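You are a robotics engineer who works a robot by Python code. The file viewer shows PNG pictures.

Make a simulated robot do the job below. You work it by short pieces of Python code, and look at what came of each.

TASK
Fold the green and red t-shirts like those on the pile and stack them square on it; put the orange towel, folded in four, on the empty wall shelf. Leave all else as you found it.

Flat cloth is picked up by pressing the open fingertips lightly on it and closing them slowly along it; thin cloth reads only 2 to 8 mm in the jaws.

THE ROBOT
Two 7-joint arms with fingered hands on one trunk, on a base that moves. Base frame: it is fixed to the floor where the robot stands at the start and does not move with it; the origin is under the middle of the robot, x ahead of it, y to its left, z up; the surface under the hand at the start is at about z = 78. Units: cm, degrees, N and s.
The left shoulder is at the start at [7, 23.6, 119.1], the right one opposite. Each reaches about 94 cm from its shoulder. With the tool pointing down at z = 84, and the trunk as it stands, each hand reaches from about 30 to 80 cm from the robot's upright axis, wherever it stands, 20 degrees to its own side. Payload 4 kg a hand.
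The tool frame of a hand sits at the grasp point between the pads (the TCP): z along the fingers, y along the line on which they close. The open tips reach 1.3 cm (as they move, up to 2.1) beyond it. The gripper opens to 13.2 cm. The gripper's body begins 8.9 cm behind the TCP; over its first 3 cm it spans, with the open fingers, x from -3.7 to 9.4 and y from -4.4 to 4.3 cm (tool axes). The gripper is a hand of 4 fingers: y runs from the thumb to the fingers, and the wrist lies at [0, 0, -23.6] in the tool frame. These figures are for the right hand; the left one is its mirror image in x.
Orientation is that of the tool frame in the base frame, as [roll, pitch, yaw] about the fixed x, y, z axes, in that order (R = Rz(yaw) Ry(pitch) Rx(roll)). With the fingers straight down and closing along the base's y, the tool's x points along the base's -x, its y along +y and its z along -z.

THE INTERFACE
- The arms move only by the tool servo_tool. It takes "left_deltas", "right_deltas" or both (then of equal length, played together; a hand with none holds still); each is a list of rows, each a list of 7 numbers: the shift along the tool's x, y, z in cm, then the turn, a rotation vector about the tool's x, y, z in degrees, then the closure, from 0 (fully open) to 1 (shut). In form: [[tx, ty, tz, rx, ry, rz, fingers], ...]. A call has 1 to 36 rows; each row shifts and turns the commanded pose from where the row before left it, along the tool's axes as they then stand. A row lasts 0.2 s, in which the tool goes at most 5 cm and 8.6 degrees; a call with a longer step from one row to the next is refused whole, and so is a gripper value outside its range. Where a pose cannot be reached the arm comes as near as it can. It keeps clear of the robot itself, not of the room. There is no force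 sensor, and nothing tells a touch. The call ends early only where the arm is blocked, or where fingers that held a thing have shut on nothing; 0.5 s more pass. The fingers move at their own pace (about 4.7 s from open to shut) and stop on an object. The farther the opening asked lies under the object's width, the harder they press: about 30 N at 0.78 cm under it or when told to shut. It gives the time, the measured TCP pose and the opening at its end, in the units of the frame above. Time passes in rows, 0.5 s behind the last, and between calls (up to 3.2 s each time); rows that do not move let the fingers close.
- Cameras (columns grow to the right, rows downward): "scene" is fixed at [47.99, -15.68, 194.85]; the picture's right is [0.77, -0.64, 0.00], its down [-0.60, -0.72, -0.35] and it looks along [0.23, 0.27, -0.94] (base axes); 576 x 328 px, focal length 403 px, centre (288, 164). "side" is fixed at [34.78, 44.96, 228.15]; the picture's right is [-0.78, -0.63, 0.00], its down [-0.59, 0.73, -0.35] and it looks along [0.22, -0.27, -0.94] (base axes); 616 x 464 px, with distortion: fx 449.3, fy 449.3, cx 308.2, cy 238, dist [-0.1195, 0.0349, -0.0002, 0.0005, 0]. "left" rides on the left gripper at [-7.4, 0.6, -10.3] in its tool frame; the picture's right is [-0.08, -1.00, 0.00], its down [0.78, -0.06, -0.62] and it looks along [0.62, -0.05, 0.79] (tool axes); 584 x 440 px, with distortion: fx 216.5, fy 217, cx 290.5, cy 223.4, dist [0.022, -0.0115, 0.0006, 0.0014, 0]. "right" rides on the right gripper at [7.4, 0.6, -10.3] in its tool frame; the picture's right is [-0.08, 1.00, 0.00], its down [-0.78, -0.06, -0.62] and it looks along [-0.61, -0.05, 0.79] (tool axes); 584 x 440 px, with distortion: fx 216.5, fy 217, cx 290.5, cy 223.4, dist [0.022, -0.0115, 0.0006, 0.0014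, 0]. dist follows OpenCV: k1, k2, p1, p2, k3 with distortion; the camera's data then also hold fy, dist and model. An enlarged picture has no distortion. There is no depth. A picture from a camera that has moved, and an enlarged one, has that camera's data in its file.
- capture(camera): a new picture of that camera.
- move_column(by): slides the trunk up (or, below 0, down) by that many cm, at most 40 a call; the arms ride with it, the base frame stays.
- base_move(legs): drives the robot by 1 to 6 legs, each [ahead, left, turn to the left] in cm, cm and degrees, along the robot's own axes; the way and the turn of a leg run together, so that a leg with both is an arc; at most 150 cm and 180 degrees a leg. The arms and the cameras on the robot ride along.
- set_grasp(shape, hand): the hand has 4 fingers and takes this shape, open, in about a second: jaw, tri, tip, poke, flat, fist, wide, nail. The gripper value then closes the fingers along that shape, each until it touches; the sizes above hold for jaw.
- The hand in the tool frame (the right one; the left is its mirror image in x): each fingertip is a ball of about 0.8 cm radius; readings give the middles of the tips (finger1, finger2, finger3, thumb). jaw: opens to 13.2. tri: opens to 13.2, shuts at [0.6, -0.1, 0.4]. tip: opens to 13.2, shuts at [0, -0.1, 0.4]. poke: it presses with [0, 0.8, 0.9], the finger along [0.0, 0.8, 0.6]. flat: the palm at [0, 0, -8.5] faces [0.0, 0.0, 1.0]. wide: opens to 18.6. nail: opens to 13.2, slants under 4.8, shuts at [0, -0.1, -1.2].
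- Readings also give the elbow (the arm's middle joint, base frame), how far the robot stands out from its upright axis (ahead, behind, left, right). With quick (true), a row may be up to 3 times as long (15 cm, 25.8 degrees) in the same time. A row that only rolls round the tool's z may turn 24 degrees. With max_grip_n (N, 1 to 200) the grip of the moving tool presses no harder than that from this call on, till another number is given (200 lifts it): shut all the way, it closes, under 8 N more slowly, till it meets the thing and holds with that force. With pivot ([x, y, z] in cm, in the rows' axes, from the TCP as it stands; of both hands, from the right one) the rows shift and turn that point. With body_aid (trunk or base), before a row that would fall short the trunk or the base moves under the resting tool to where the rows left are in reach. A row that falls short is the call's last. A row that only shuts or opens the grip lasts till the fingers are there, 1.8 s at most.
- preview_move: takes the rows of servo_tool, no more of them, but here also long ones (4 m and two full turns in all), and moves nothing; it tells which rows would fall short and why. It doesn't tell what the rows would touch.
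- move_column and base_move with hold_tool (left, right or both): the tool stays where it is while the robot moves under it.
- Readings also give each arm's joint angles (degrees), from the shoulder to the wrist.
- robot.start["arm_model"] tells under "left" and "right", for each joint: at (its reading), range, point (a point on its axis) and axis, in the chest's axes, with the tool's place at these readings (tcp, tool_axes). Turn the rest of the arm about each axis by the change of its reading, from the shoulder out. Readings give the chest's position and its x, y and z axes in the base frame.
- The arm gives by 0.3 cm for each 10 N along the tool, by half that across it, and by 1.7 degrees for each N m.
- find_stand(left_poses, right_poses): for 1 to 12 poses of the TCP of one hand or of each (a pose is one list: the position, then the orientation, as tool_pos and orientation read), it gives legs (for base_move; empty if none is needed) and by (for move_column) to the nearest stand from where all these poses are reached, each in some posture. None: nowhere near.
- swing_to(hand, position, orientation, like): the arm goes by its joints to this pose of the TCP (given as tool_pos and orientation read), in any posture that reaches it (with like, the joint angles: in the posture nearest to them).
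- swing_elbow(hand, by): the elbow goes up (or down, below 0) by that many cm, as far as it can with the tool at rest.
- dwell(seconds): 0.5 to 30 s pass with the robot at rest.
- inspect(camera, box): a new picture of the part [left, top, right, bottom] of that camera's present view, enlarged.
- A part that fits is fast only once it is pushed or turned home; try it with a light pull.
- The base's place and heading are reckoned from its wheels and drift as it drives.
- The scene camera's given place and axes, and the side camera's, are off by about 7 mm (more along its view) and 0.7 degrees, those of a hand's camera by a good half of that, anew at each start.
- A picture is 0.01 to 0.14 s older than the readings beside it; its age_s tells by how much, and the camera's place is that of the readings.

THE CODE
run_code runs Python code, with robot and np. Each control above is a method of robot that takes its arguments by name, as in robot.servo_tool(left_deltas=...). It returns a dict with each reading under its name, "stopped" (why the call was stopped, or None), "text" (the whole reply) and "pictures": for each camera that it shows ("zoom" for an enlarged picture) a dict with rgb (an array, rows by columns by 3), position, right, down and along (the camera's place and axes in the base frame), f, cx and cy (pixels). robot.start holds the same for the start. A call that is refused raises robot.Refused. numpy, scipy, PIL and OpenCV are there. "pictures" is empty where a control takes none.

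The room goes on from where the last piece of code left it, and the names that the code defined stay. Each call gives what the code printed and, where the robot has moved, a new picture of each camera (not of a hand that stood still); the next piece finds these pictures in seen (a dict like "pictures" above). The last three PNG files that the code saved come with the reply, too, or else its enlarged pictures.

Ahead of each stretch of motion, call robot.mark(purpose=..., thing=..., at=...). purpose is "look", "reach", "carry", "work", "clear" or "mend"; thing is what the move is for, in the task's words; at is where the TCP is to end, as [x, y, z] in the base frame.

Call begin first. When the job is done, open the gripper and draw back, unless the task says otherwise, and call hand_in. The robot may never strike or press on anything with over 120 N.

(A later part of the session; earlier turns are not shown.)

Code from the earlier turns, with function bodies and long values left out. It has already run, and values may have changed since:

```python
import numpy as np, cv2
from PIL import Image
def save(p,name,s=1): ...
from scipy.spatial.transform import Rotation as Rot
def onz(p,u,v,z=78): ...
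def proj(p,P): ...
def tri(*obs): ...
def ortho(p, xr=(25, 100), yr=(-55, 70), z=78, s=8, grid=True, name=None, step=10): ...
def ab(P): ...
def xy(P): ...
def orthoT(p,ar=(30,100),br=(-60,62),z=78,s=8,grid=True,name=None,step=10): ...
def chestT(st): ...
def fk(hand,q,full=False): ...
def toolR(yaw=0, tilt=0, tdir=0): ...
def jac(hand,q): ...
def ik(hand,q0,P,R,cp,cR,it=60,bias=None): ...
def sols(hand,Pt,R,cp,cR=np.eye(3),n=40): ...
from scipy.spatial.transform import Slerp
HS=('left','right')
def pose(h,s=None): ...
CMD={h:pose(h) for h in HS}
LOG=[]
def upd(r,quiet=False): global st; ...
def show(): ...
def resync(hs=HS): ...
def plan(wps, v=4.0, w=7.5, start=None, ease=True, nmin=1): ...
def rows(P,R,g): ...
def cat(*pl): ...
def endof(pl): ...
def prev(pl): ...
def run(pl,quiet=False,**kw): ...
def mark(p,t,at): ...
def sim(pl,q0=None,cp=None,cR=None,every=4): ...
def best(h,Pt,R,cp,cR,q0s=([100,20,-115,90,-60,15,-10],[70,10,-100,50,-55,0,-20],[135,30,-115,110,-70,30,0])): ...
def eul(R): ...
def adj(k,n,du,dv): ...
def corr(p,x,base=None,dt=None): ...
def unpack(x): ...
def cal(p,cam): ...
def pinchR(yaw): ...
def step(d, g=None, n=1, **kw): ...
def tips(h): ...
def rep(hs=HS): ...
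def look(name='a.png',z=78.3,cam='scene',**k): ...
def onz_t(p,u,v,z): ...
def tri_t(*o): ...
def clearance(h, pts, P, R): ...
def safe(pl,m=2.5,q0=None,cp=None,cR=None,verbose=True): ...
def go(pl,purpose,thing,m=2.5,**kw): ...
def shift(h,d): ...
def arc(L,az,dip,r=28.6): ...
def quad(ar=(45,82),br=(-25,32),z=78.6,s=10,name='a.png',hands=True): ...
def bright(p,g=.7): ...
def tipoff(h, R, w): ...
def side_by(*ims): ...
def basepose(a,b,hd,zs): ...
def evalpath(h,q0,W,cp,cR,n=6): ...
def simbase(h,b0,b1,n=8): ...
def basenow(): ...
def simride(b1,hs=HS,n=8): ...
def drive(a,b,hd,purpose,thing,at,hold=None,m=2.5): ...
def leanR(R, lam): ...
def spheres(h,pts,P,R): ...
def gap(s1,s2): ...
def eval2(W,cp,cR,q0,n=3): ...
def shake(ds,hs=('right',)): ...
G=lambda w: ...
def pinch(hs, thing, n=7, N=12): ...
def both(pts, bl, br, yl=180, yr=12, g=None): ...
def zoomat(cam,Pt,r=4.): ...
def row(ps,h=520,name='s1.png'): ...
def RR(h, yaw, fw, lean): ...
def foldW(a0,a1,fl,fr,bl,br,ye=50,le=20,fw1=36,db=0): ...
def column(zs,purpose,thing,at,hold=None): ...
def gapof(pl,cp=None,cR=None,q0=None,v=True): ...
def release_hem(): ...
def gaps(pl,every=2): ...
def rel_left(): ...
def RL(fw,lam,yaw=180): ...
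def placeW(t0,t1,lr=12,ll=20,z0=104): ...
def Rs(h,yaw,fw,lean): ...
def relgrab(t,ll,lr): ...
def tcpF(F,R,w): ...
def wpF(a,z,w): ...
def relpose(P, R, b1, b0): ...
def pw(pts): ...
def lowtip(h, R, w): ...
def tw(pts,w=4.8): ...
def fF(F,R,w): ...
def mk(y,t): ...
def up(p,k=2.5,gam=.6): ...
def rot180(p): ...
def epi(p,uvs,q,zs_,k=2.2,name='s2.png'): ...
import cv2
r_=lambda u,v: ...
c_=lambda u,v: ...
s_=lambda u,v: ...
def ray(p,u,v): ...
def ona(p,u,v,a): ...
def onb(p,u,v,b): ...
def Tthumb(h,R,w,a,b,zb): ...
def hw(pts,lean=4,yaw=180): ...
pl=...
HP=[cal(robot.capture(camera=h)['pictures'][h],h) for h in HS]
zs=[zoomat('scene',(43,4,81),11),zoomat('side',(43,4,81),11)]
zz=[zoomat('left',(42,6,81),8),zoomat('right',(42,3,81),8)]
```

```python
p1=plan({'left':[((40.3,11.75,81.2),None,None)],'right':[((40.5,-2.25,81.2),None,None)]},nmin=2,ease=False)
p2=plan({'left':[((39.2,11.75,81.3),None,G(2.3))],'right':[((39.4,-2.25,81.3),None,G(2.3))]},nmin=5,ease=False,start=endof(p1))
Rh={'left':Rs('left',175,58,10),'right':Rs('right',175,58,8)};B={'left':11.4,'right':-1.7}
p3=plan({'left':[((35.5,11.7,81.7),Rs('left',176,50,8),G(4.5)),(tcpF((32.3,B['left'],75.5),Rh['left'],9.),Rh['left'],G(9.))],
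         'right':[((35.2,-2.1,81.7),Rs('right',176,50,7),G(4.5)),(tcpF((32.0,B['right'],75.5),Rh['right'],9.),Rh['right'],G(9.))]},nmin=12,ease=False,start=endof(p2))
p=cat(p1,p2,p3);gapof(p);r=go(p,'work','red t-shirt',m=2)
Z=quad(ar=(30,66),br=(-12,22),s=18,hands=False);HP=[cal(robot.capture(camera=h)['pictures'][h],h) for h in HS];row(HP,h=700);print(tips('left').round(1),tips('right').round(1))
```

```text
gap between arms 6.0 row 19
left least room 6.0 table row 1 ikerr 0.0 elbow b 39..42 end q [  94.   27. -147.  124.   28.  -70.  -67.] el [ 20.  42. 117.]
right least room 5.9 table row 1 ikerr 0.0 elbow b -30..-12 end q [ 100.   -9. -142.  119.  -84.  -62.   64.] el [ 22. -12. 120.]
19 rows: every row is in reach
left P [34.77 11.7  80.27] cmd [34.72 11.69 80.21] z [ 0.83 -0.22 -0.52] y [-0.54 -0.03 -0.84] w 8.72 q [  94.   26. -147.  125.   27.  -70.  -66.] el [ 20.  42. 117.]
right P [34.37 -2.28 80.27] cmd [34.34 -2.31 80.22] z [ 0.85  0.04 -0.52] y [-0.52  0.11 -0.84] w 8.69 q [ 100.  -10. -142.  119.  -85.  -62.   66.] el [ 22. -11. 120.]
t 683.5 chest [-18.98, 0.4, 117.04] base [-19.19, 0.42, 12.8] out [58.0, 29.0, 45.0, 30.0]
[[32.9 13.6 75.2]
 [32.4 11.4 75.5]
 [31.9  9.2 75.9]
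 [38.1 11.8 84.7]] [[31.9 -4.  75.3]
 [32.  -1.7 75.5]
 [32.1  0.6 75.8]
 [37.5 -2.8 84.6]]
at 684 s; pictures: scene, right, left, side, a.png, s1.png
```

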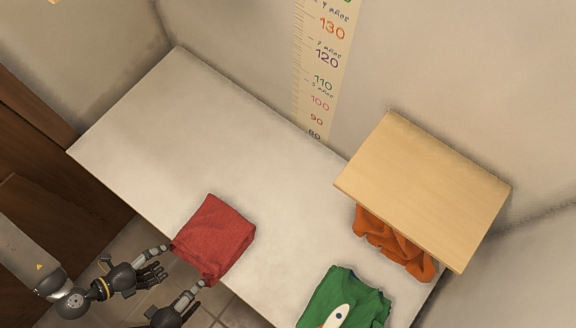

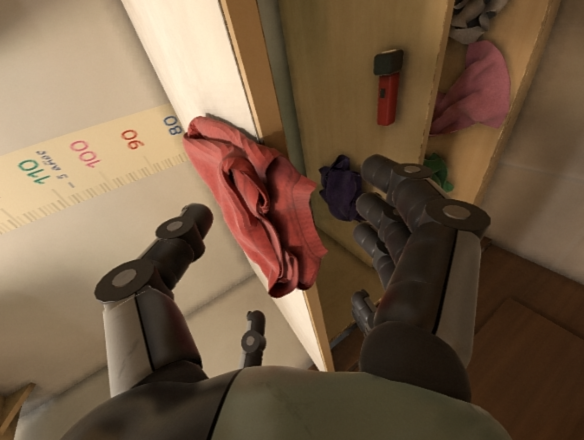

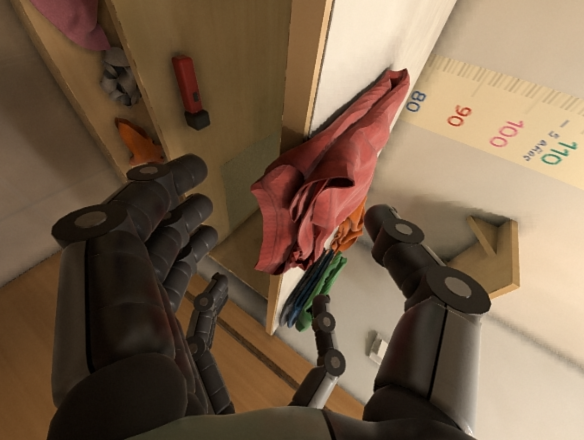

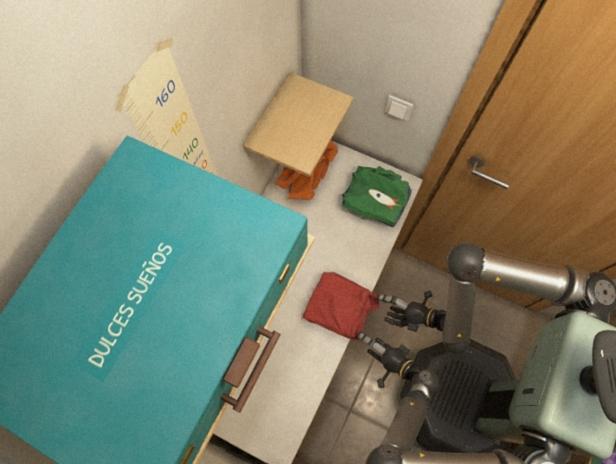

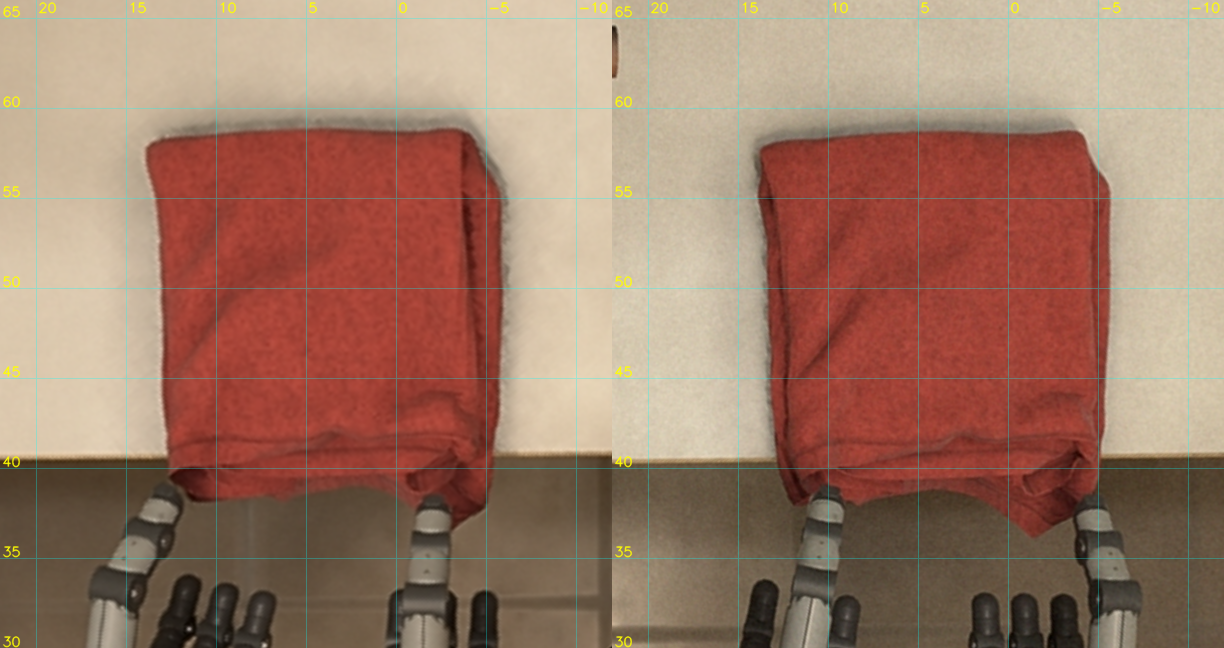

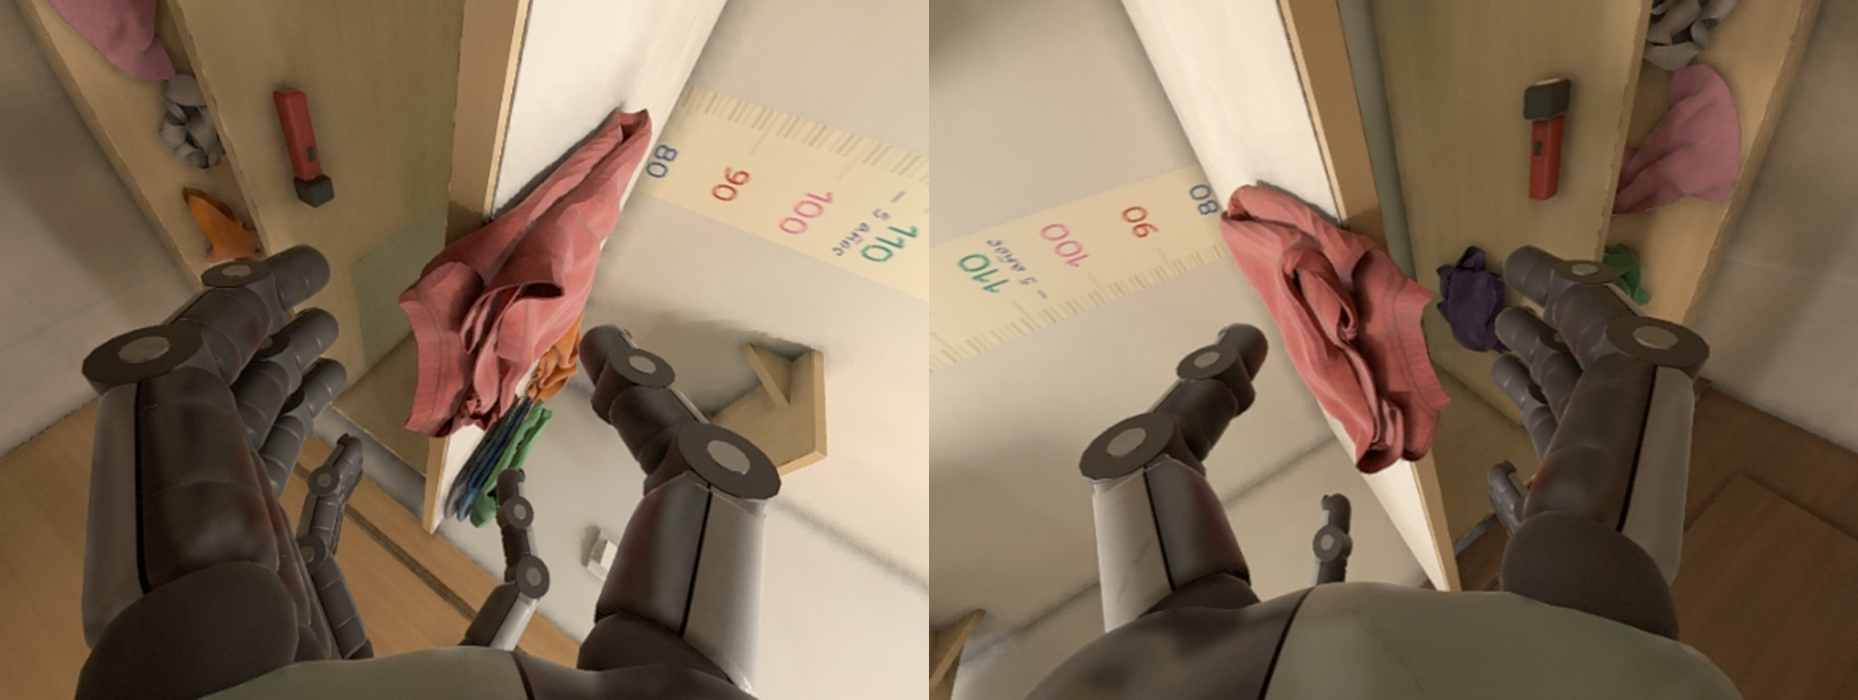

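```python
k=440/700
for nm,ul,ur in (('neckL',(398,296),(521,402)),('neckR',(408,431),(499,289)),('loopL',(564,291),(430,468))):
    print(nm,tri_t((HP[0],ul[0]*k,ul[1]*k),(HP[1],ur[0]*k,ur[1]*k)))
zz=[zoomat('left',(40,8,79),8),zoomat('right',(40,1,79),8)];row(zz,h=700,name='s2.png')
zs=[zoomat('scene',(41,4,80),9),zoomat('side',(41,4,80),9)];row(zs,h=600,name='s1.png')
for L in LOG:
    if 205<L['time']<420 and 37<ab(np.array(L['left_tool_pos']))[0]<52 and L['left_grip_width']<1.5 and L['right_grip_width']<1.5: print(L['time'],ab(np.array(L['left_tool_pos'])).round(1),L['left_grip_width'],L['right_grip_width'])
for h in HS:
    for nm,Pp in (('edge',(40.7,8 if h=='left' else 1,78.1)),):
        print(h,proj(zz[0 if h=='left' else 1],xy(np.array(Pp)))*700/443)
```

```text
neckL (array([38.14,  8.33, 74.53]), [0.07, 0.07])
neckR (array([36.28, -2.26, 76.46]), [0.04, 0.04])
loopL (array([40.1 , 11.66, 82.02]), [0.14, 0.14])
233.1 [44.6  5.9 79.5] 1.13 0.05
234.0 [44.7  5.9 79.6] 0.76 0.05
235.7 [45.4  6.9 87.1] 0.35 0.05
244.8 [ 46.9  15.5 110.2] 0.16 0.05
275.2 [51.6 19.4 81.2] 0.0 0.05
292.0 [47.3 17.4 79.4] 1.17 0.46
292.9 [47.4 17.3 79.5] 0.64 0.46
295.0 [44.1 18.4 95. ] 0.09 0.39
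296.8 [44.1 18.4 95. ] 0.09 0.39
299.4 [ 45.2  18.4 124.1] 0.09 0.37
301.8 [ 37.7  16.8 124.2] 0.09 0.37
326.6 [ 49.2  19.7 108. ] 0.0 0.0
328.5 [ 45.1  18.6 125. ] 0.0 0.0
332.5 [ 37.6  18.8 125.1] 0.0 0.0
375.3 [47.6 -7.3 79.5] 0.85 0.85
376.3 [47.6 -7.3 79.6] 0.62 0.51
380.4 [47.3  2.9 81.6] 0.6 0.37
412.1 [50.9 12.5 95. ] 0.0 0.0
415.3 [39.  13.4 82.1] 0.0 0.0
418.5 [38.7 13.4 82. ] 0.0 0.0
left [446.58 317.18]
right [481.67 322.34]
at 684 s; pictures: s2.png, s1.png
```

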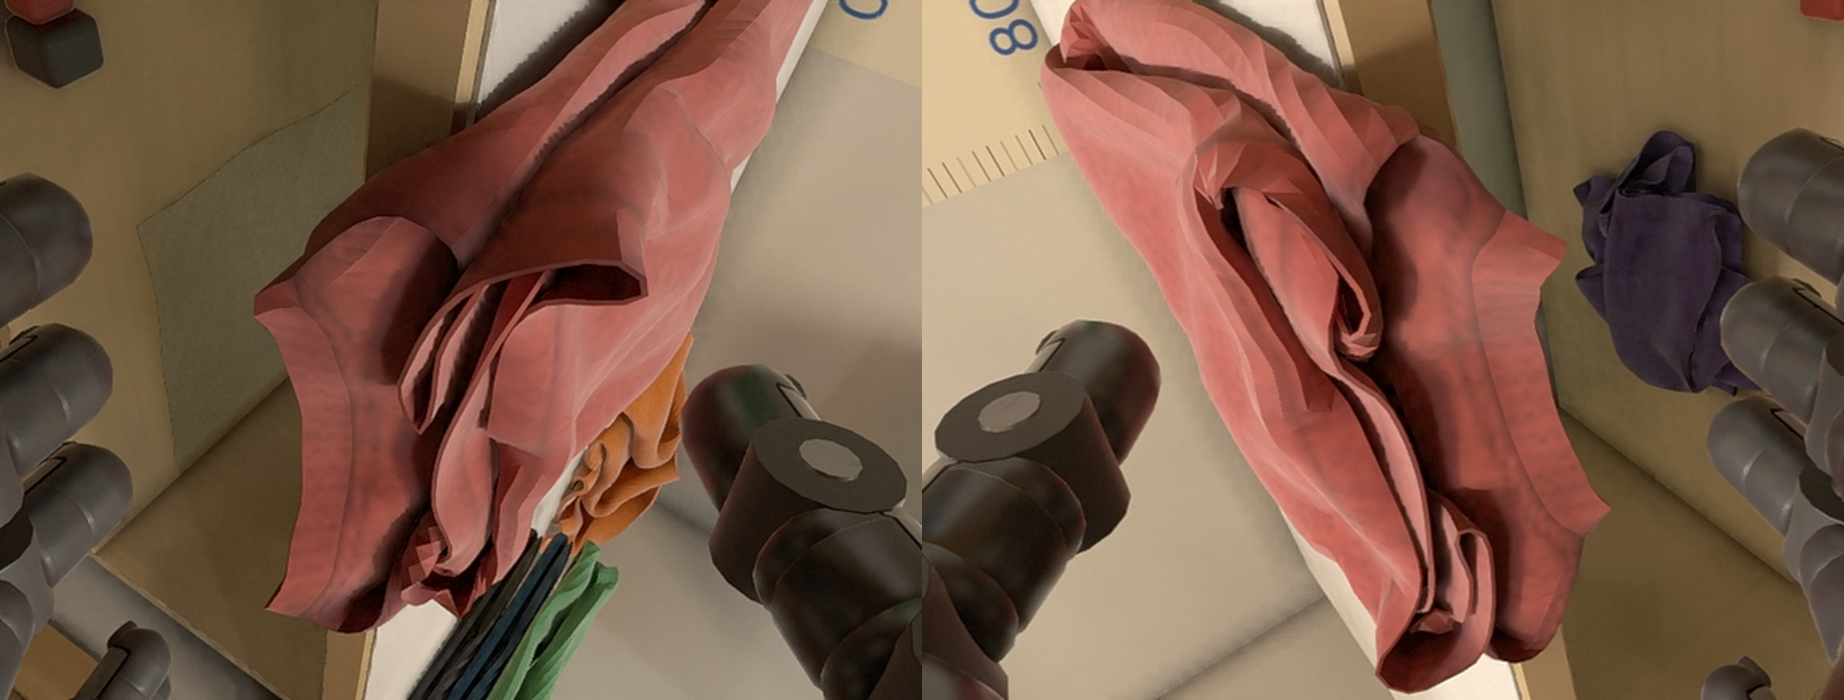

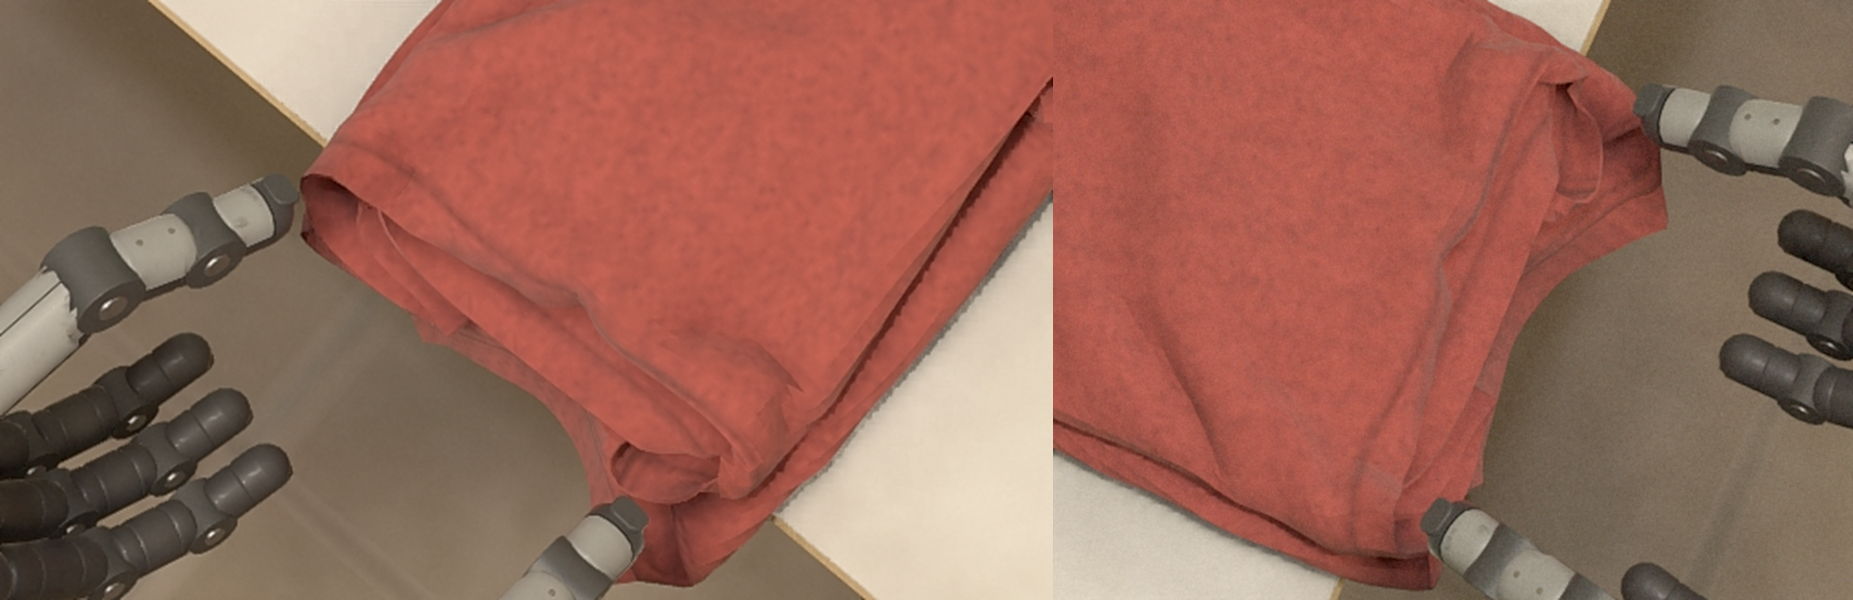

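```python
Rh={'left':Rs('left',175,55,9),'right':Rs('right',175,55,7)};B={'left':10.8,'right':-1.5}
def wpF2(pts): return {h:[(tcpF((a+(0 if h=='left' else -.1),B[h],z),Rh[h],w),Rh[h],G(w)) for a,z,w in pts] for h in HS}
p1=plan(wpF2([(34.5,72.6,12),(39.2,72.4,12)]),v=1.2,w=3,nmin=9,ease=False)
p2=plan(wpF2([(39.0,73.8,11.2),(38.3,76.3,9.5),(38.4,78,8.2),(39.0,79.4,7.0),(41.4,79.45,6.2)]),v=.6,nmin=15,ease=False,start=endof(p1))
p=cat(p1,p2);gapof(p)
for h in HS:
    P,R,g=p[h];w=13.2*(1-g);print(h,np.round([ (P[i]+lowtip(h,R[i],w[i]))[[0,2]] for i in range(0,len(P),2)],1).tolist())
r=go(p,'reach','red t-shirt',m=1.5)
Z=quad(ar=(30,66),br=(-12,22),s=18,hands=False);HP=[cal(robot.capture(camera=h)['pictures'][h],h) for h in HS];row(HP,h=700);print(tips('left').round(1),tips('right').round(1))
```

```text
gap between arms 6.3 row 1
left [[32.3, 74.4], [33.3, 72.7], [34.4, 71.5], [36.2, 71.4], [38.2, 71.3], [39.1, 71.9], [38.9, 73.1], [38.5, 74.3], [38.3, 75.5], [38.4, 77.0], [39.1, 78.3], [40.0, 78.4], [41.4, 78.3]]
right [[32.0, 74.4], [33.1, 72.7], [34.3, 71.6], [36.2, 71.4], [38.1, 71.4], [39.0, 72.0], [38.8, 73.2], [38.4, 74.4], [38.2, 75.6], [38.3, 77.1], [39.0, 78.4], [39.9, 78.5], [41.3, 78.4]]
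left least room 1.9 table row 9 ikerr 0.0 elbow b 43..47 end q [  86.   36. -116.  114.  -17.  -57.  -51.] el [ 17.  46. 114.]
right least room 2.2 table row 9 ikerr 0.0 elbow b -17..-13 end q [ 110.    1. -143.  111.  -48.  -51.   23.] el [ 22. -17. 127.]
24 rows: every row is in reach
left P [43.32 10.94 82.95] cmd [43.24 10.98 82.9 ] z [ 0.8  -0.21 -0.56] y [-0.58 -0.02 -0.82] w 6.14 q [  84.   37. -114.  115.  -17.  -58.  -53.] el [ 17.  47. 113.]
right P [43.13 -1.8  83.  ] cmd [43.09 -1.92 82.9 ] z [ 0.82  0.03 -0.57] y [-0.57  0.11 -0.82] w 5.98 q [  99.   15. -127.  111.  -55.  -58.    8.] el [ 22. -26. 121.]
t 688.8 chest [-18.93, 0.4, 116.92] base [-19.19, 0.42, 12.8] out [66.0, 29.0, 50.0, 37.0]
[[41.9 13.  79.1]
 [41.4 10.7 79.5]
 [41.1  8.6 79.9]
 [46.  11.  86.1]] [[41.3 -3.7 79.4]
 [41.3 -1.3 79.6]
 [41.5  0.9 79.8]
 [45.7 -2.2 86.1]]
at 689 s; pictures: scene, right, left, side, a.png, s1.png
```

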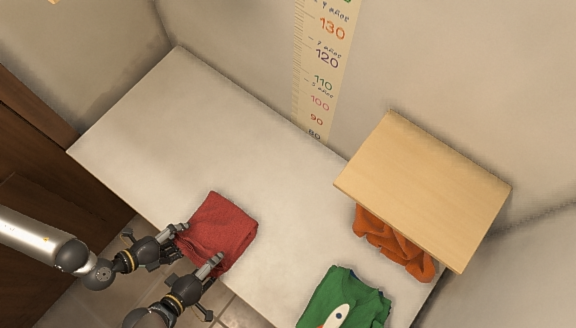

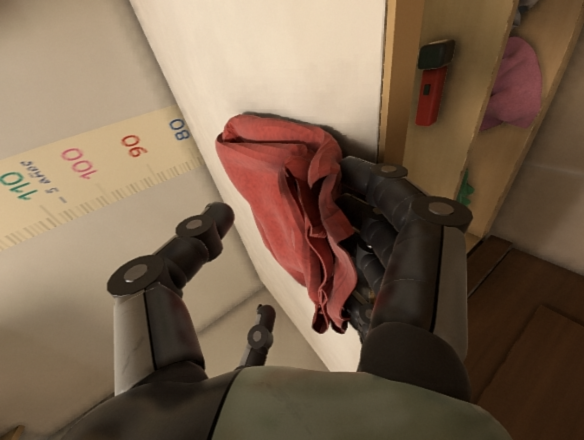

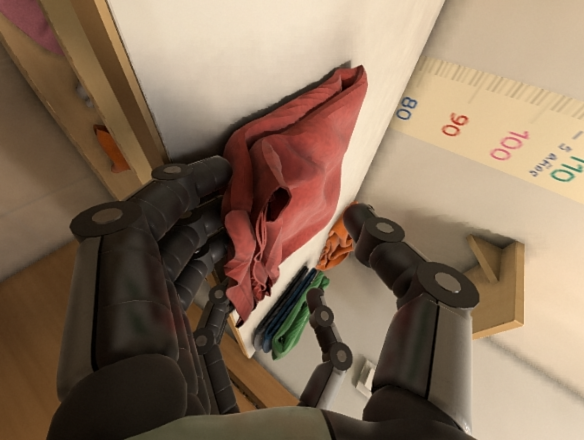

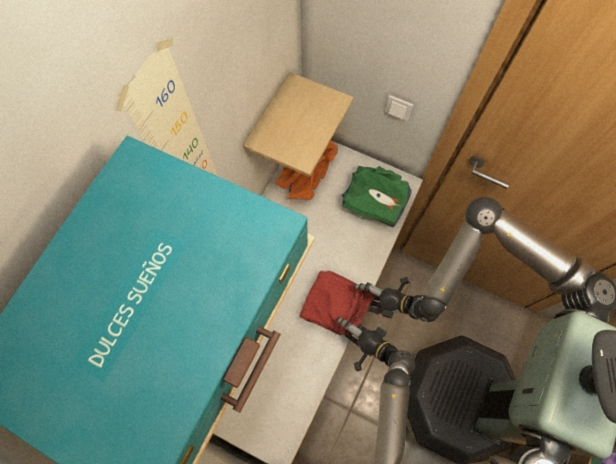

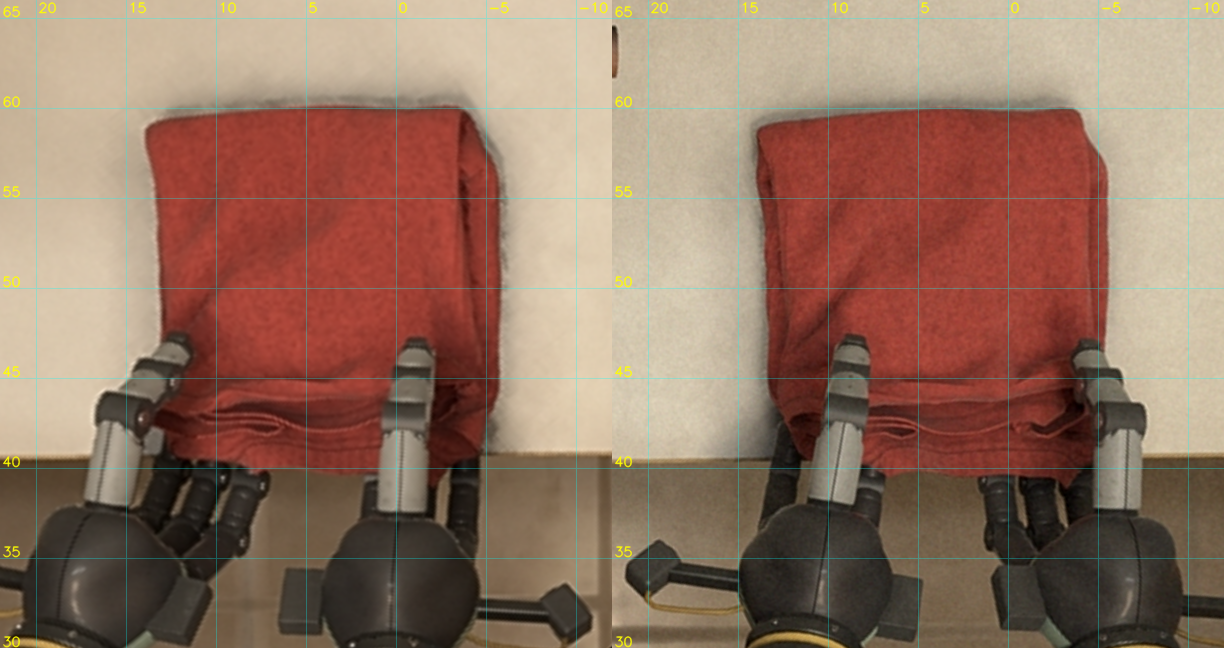

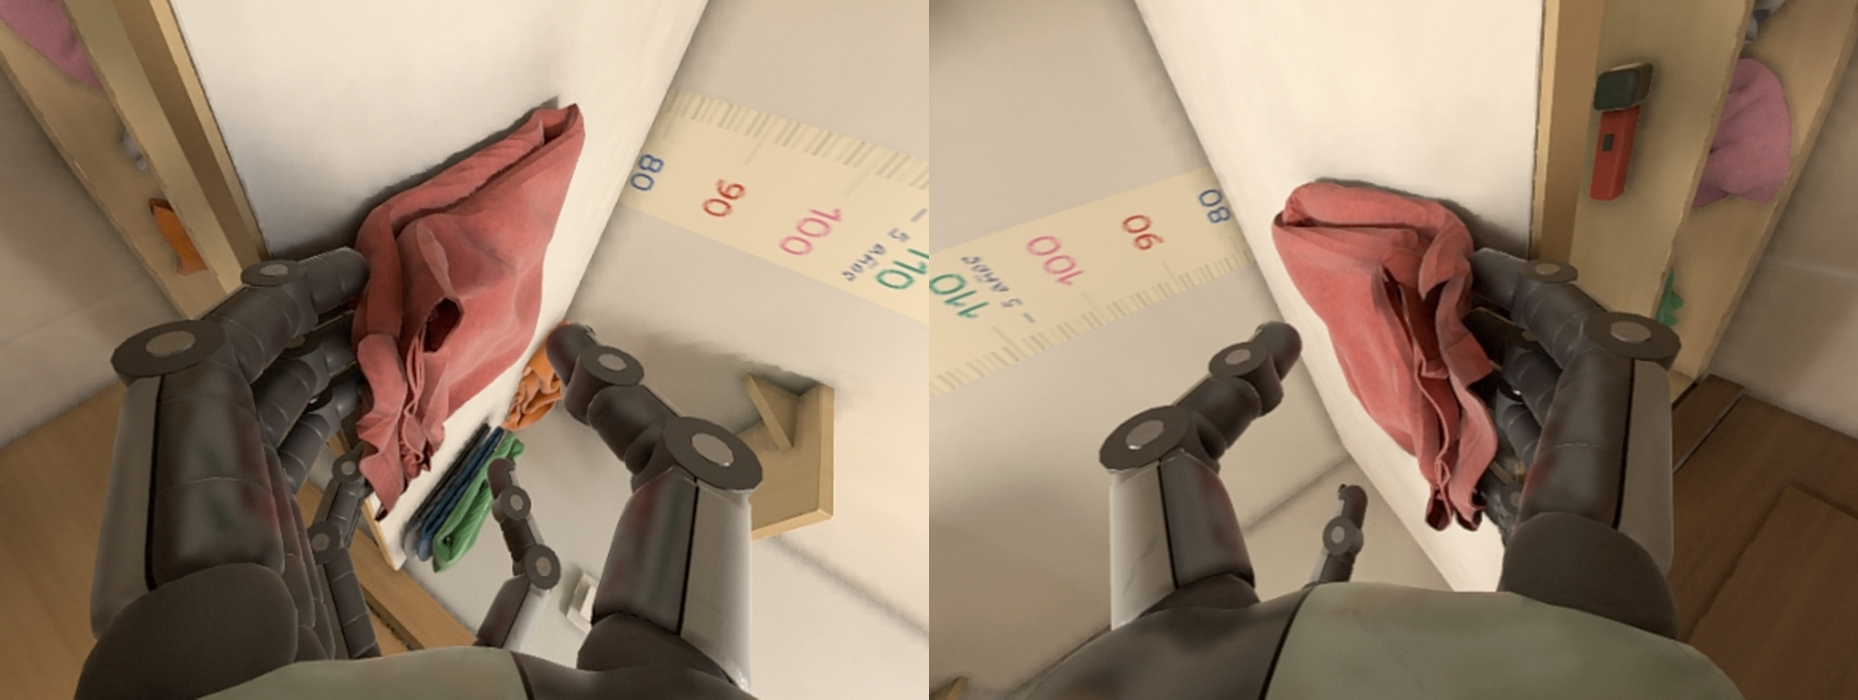

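```python
zz=[zoomat('left',(43,8,82),7),zoomat('right',(43,1.5,82),7)]
ims=[]
for h,p in zip(HS,zz):
    im=up(p,1.55,.75) if False else np.array(Image.fromarray(p['rgb']).resize((int(584*1.55),int(443*1.55)),Image.LANCZOS))
    im=np.clip(255*(im/255.)**.75,0,255).astype(np.uint8).copy()
    for a in range(40,49,2):
        for z in range(78,87,2):
            uv=proj(p,xy(np.array([a,B[h],z],float)))*1.55
            cv2.circle(im,(int(uv[0]),int(uv[1])),2,(0,255,255),-1);cv2.putText(im,'%d,%d'%(a,z),(int(uv[0])+3,int(uv[1])),0,.38,(255,255,0),1)
    ims.append(im)
save(np.hstack(ims),'s2.png')
zs=[zoomat('scene',(43,4,81),9),zoomat('side',(43,4,81),9)];row(zs,h=600,name='s1.png')
```

```text
at 689 s; pictures: s2.png, s1.png
```

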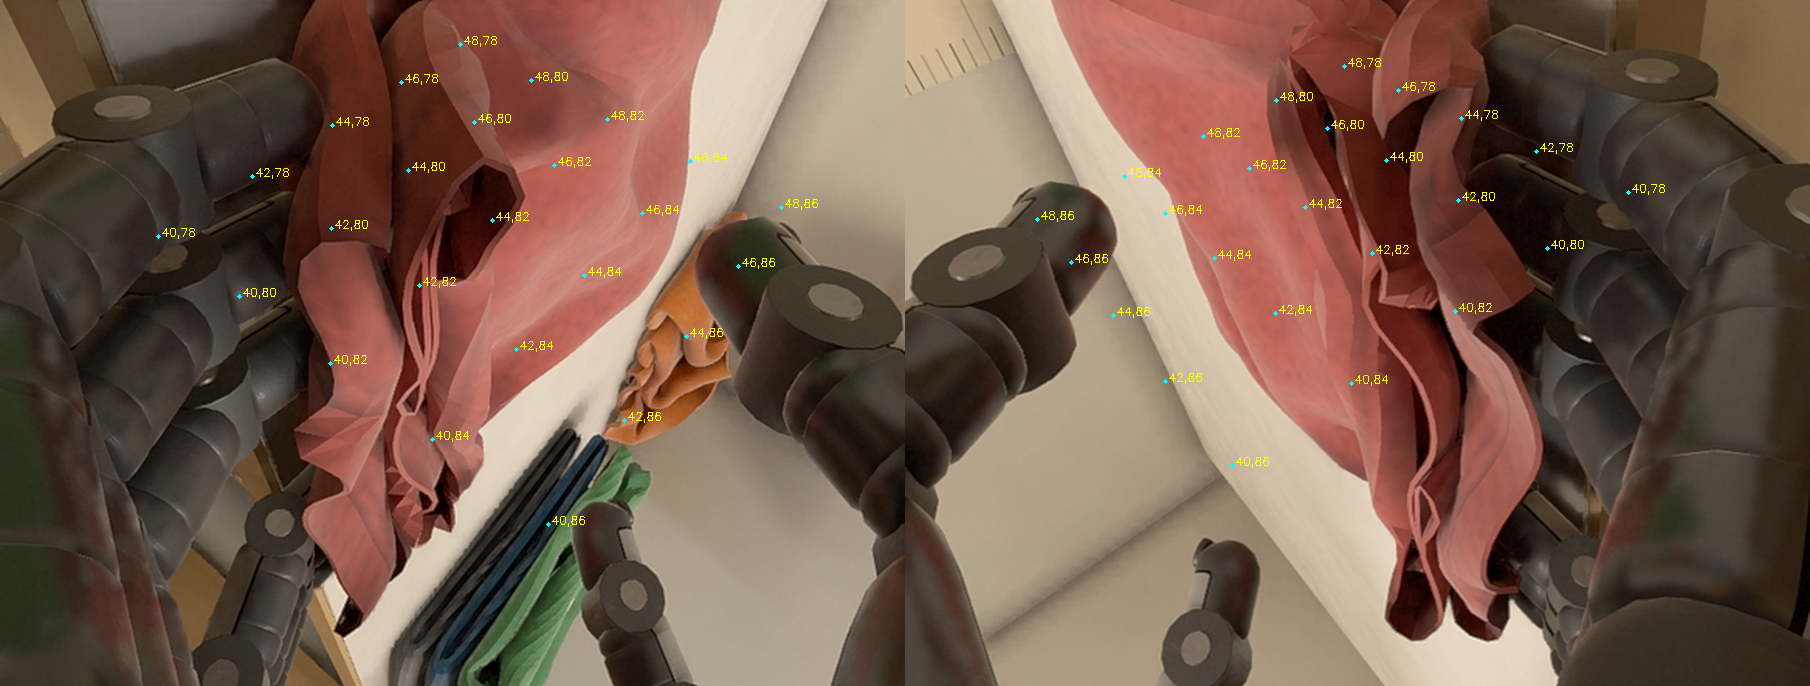

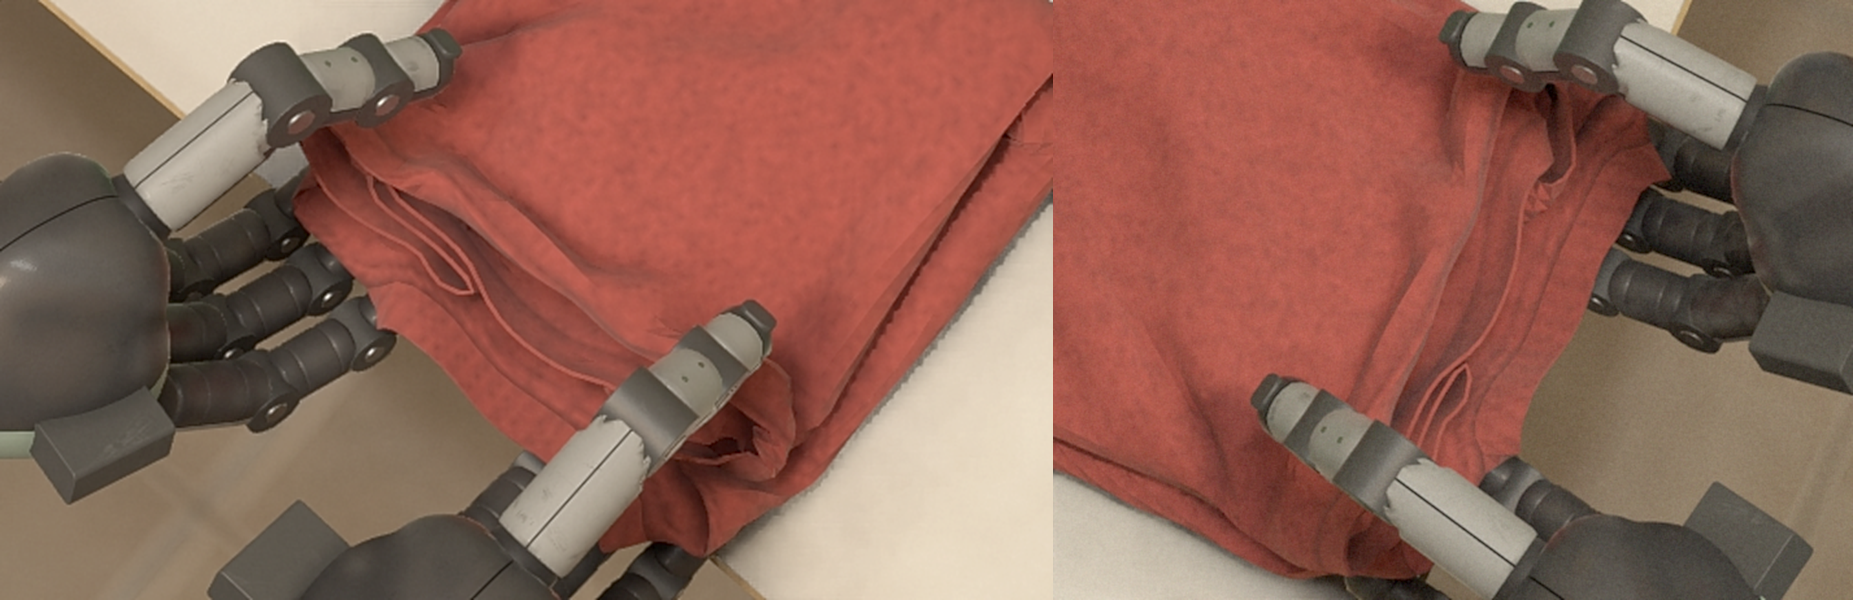

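```python
Rh={'left':Rs('left',176,31,8),'right':Rs('right',176,31,6)}
def about(a,z,w0,w1,R1,n):
    out={}
    for h in HS:
        sl=Slerp([0,1],Rot.from_matrix(np.array([CMD[h][1],R1[h]])))
        out[h]=[(tcpF((a+(0 if h=='left' else -.1),B[h],z),sl(t).as_matrix(),w0+(w1-w0)*t),sl(t).as_matrix(),G(w0+(w1-w0)*t)) for t in np.linspace(0,1,n+1)[1:]]
    return out
p1=plan(about(41.4,79.45,6.2,5.6,Rh,4),w=4,nmin=6,ease=False)
p2=plan(wpF2([(41.4,79.45,1.3)]),nmin=9,ease=False,start=endof(p1))
p=cat(p1,p2);gapof(p)
r=go(p,'reach','red t-shirt',m=1.5,quiet=True,max_grip_n=12)
if r is not None:
    step({h:[0,0,0] for h in HS},g=1.0,n=1);step({h:[0,0,0] for h in HS},n=2);rep()
Z=quad(ar=(30,66),br=(-12,22),s=18,hands=False);HP=[cal(robot.capture(camera=h)['pictures'][h],h) for h in HS];row(HP,h=700);print(tips('left').round(1),tips('right').round(1))
```

```text
gap between arms 6.0 row 16
left least room 5.2 table row 16 ikerr 0.0 elbow b 43..46 end q [ 84.  31. -99. 103. -57. -32. -31.] el [ 19.  43. 113.]
right least room 5.3 table row 16 ikerr 0.0 elbow b -28..-26 end q [ 102.   19. -123.  103.  -52.  -26.   -4.] el [ 22. -28. 122.]
16 rows: every row is in reach
left [42.41 10.82 80.64] cmd [42.38 10.85 80.61] ori [-148.6, -7.7, -84.1] w 0.87 tipz [0.33 0.5  0.4  0.18] chest 116.9
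right [42.29 -1.63 80.68] cmd [42.26 -1.66 80.61] ori [-148.9, 5.7, -80.5] w 0.64 tipz [0.41 0.54 0.42 0.22] chest 116.9
[[42.1 13.  79.6]
 [41.7 10.8 79.6]
 [41.5  8.5 80.1]
 [43.4 10.7 81. ]] [[41.7 -3.9 79.7]
 [41.6 -1.5 79.6]
 [42.   0.7 80.2]
 [43.3 -1.7 81.1]]
at 696 s; pictures: scene, right, left, side, a.png, s1.png
```

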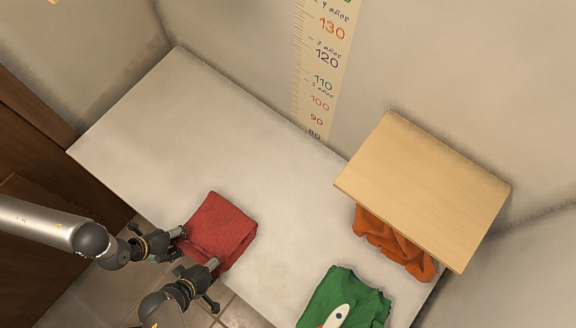

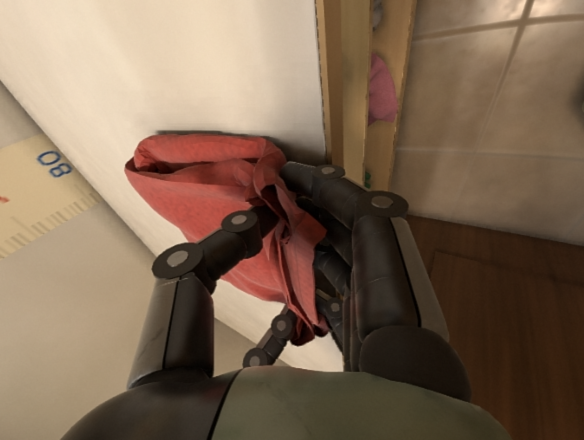

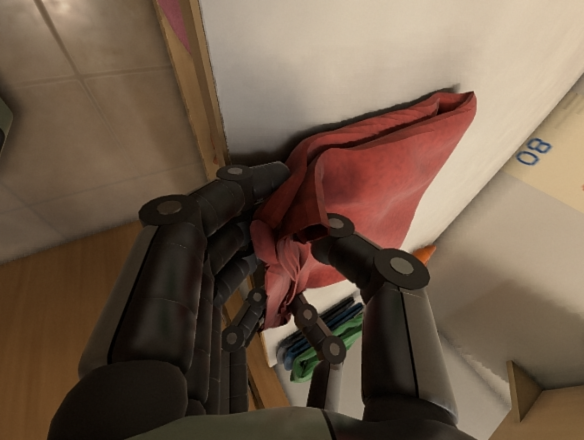

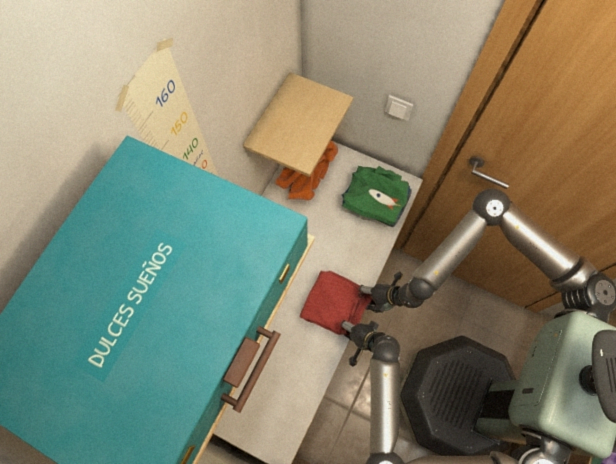

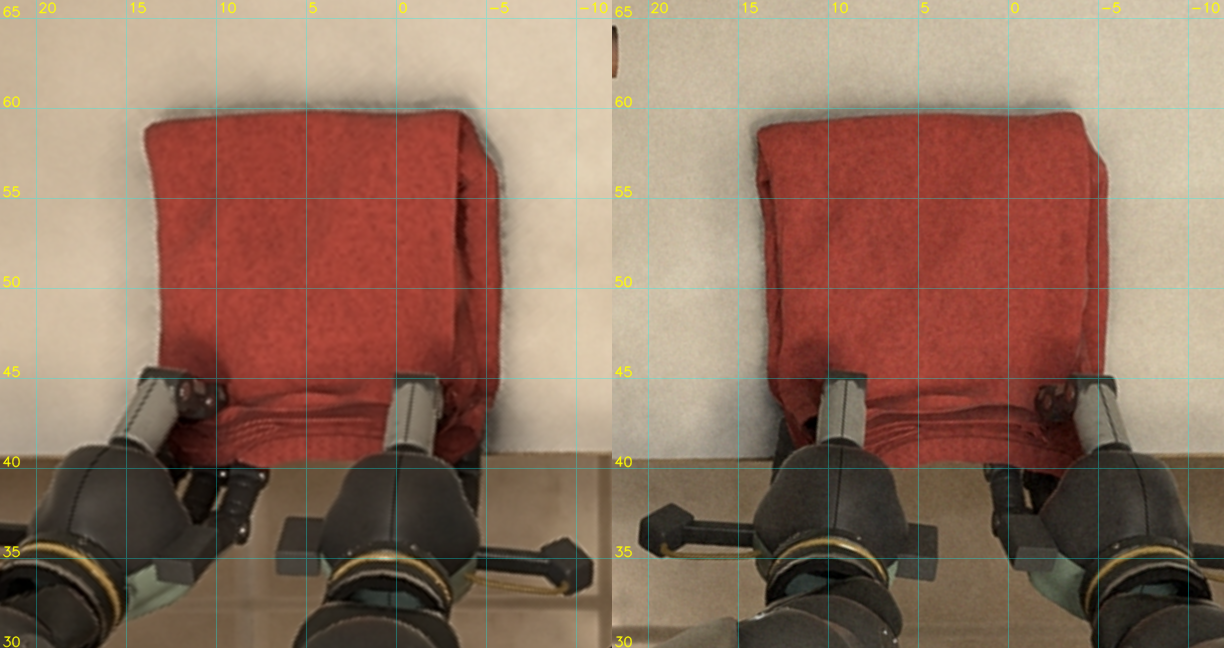

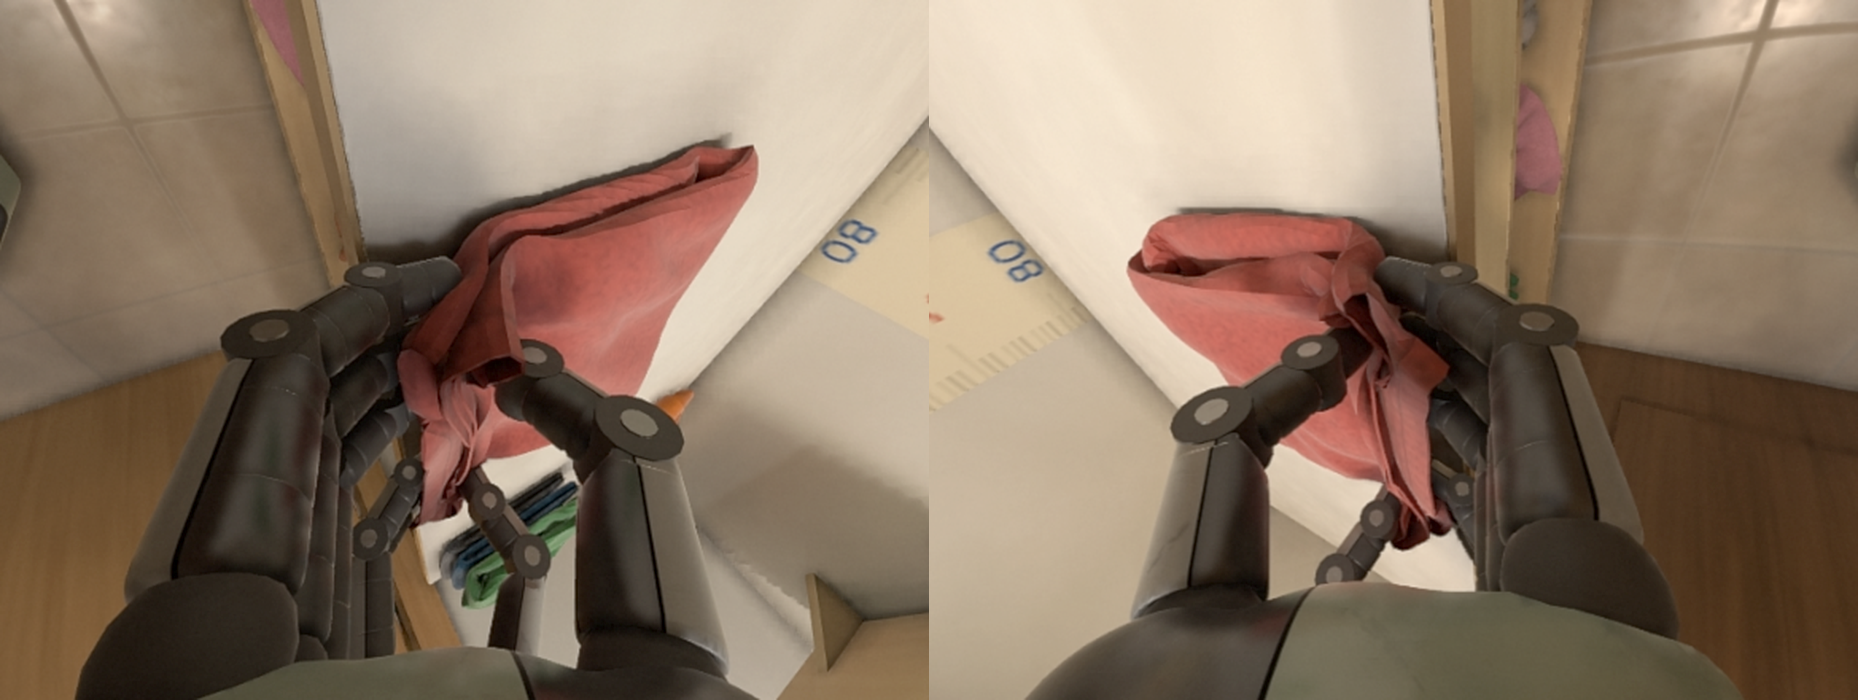

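```python
pl=plan({'left':[((43.6,10.85,85),Rs('left',176,31,8),None),((47.5,10.85,92),Rs('left',176,28,8),None),((49,10.85,96.5),Rs('left',177,24,9),None)],
         'right':[((43.5,-1.66,85),Rs('right',176,31,5),None),((47.4,-1.66,92),Rs('right',176,28,3),None),((48.9,-1.66,96.5),Rs('right',177,24,0),None)]},v=2.0)
gapof(pl);r=go(pl,'carry','red t-shirt',m=2)
if r is not None and not r['stopped']:
    column(126,'carry','red t-shirt',(49,10.85,105.5));show()
row([zoomat('left',pose('left')[0]+[0,-4,-4],10),zoomat('right',pose('right')[0]+[0,4,-4],10)],h=700)
row([zoomat('scene',(49,4,98),16),zoomat('side',(49,4,98),16)],h=560,name='s2.png')
Z=quad(ar=(35,72),br=(-55,-15),z=84.5,s=16,hands=False)
```

```text
gap between arms 5.3 row 10
left least room 6.0 table row 1 ikerr 0.0 elbow b 39..43 end q [100.  24. -90.  84. -74.  -7. -34.] el [ 20.  39. 122.]
right least room 6.1 table row 1 ikerr 0.0 elbow b -28..-24 end q [ 116.   12. -116.   83.  -67.    4.  -16.] el [ 20. -24. 131.]
10 rows: every row is in reach
left P [49.05 10.88 96.59] cmd [49.   10.85 96.5 ] z [ 0.39 -0.17 -0.9 ] y [-0.92  0.01 -0.4 ] w 0.85 q [100.  24. -90.  84. -74.  -7. -33.] el [ 20.  39. 123.]
right P [48.86 -1.59 96.59] cmd [48.9  -1.66 96.5 ] z [ 0.41 -0.02 -0.91] y [-0.91  0.05 -0.41] w 0.62 q [ 116.   13. -116.   84.  -66.    4.  -15.] el [ 20. -24. 131.]
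t 699.8 chest [-18.89, 0.38, 116.94] base [-19.19, 0.43, 12.8] out [72.0, 29.0, 42.0, 36.0]
left P [ 49.04  10.88 105.51] cmd [ 49.04  10.88 105.51] z [ 0.39 -0.17 -0.9 ] y [-0.92  0.01 -0.4 ] w 0.85 q [100.  24. -90.  85. -74.  -7. -33.] el [ 20.  40. 132.]
right P [ 48.95  -1.58 105.5 ] cmd [ 48.95  -1.58 105.5 ] z [ 0.41 -0.02 -0.91] y [-0.91  0.05 -0.41] w 0.62 q [ 117.   13. -116.   85.  -66.    4.  -14.] el [ 20. -24. 140.]
t 701.5 chest [-18.77, 0.41, 125.86] base [-19.19, 0.42, 12.8] out [72.0, 29.0, 42.0, 36.0]
at 703 s; pictures: scene, right, left, side, s1.png, s2.png, a.png
```

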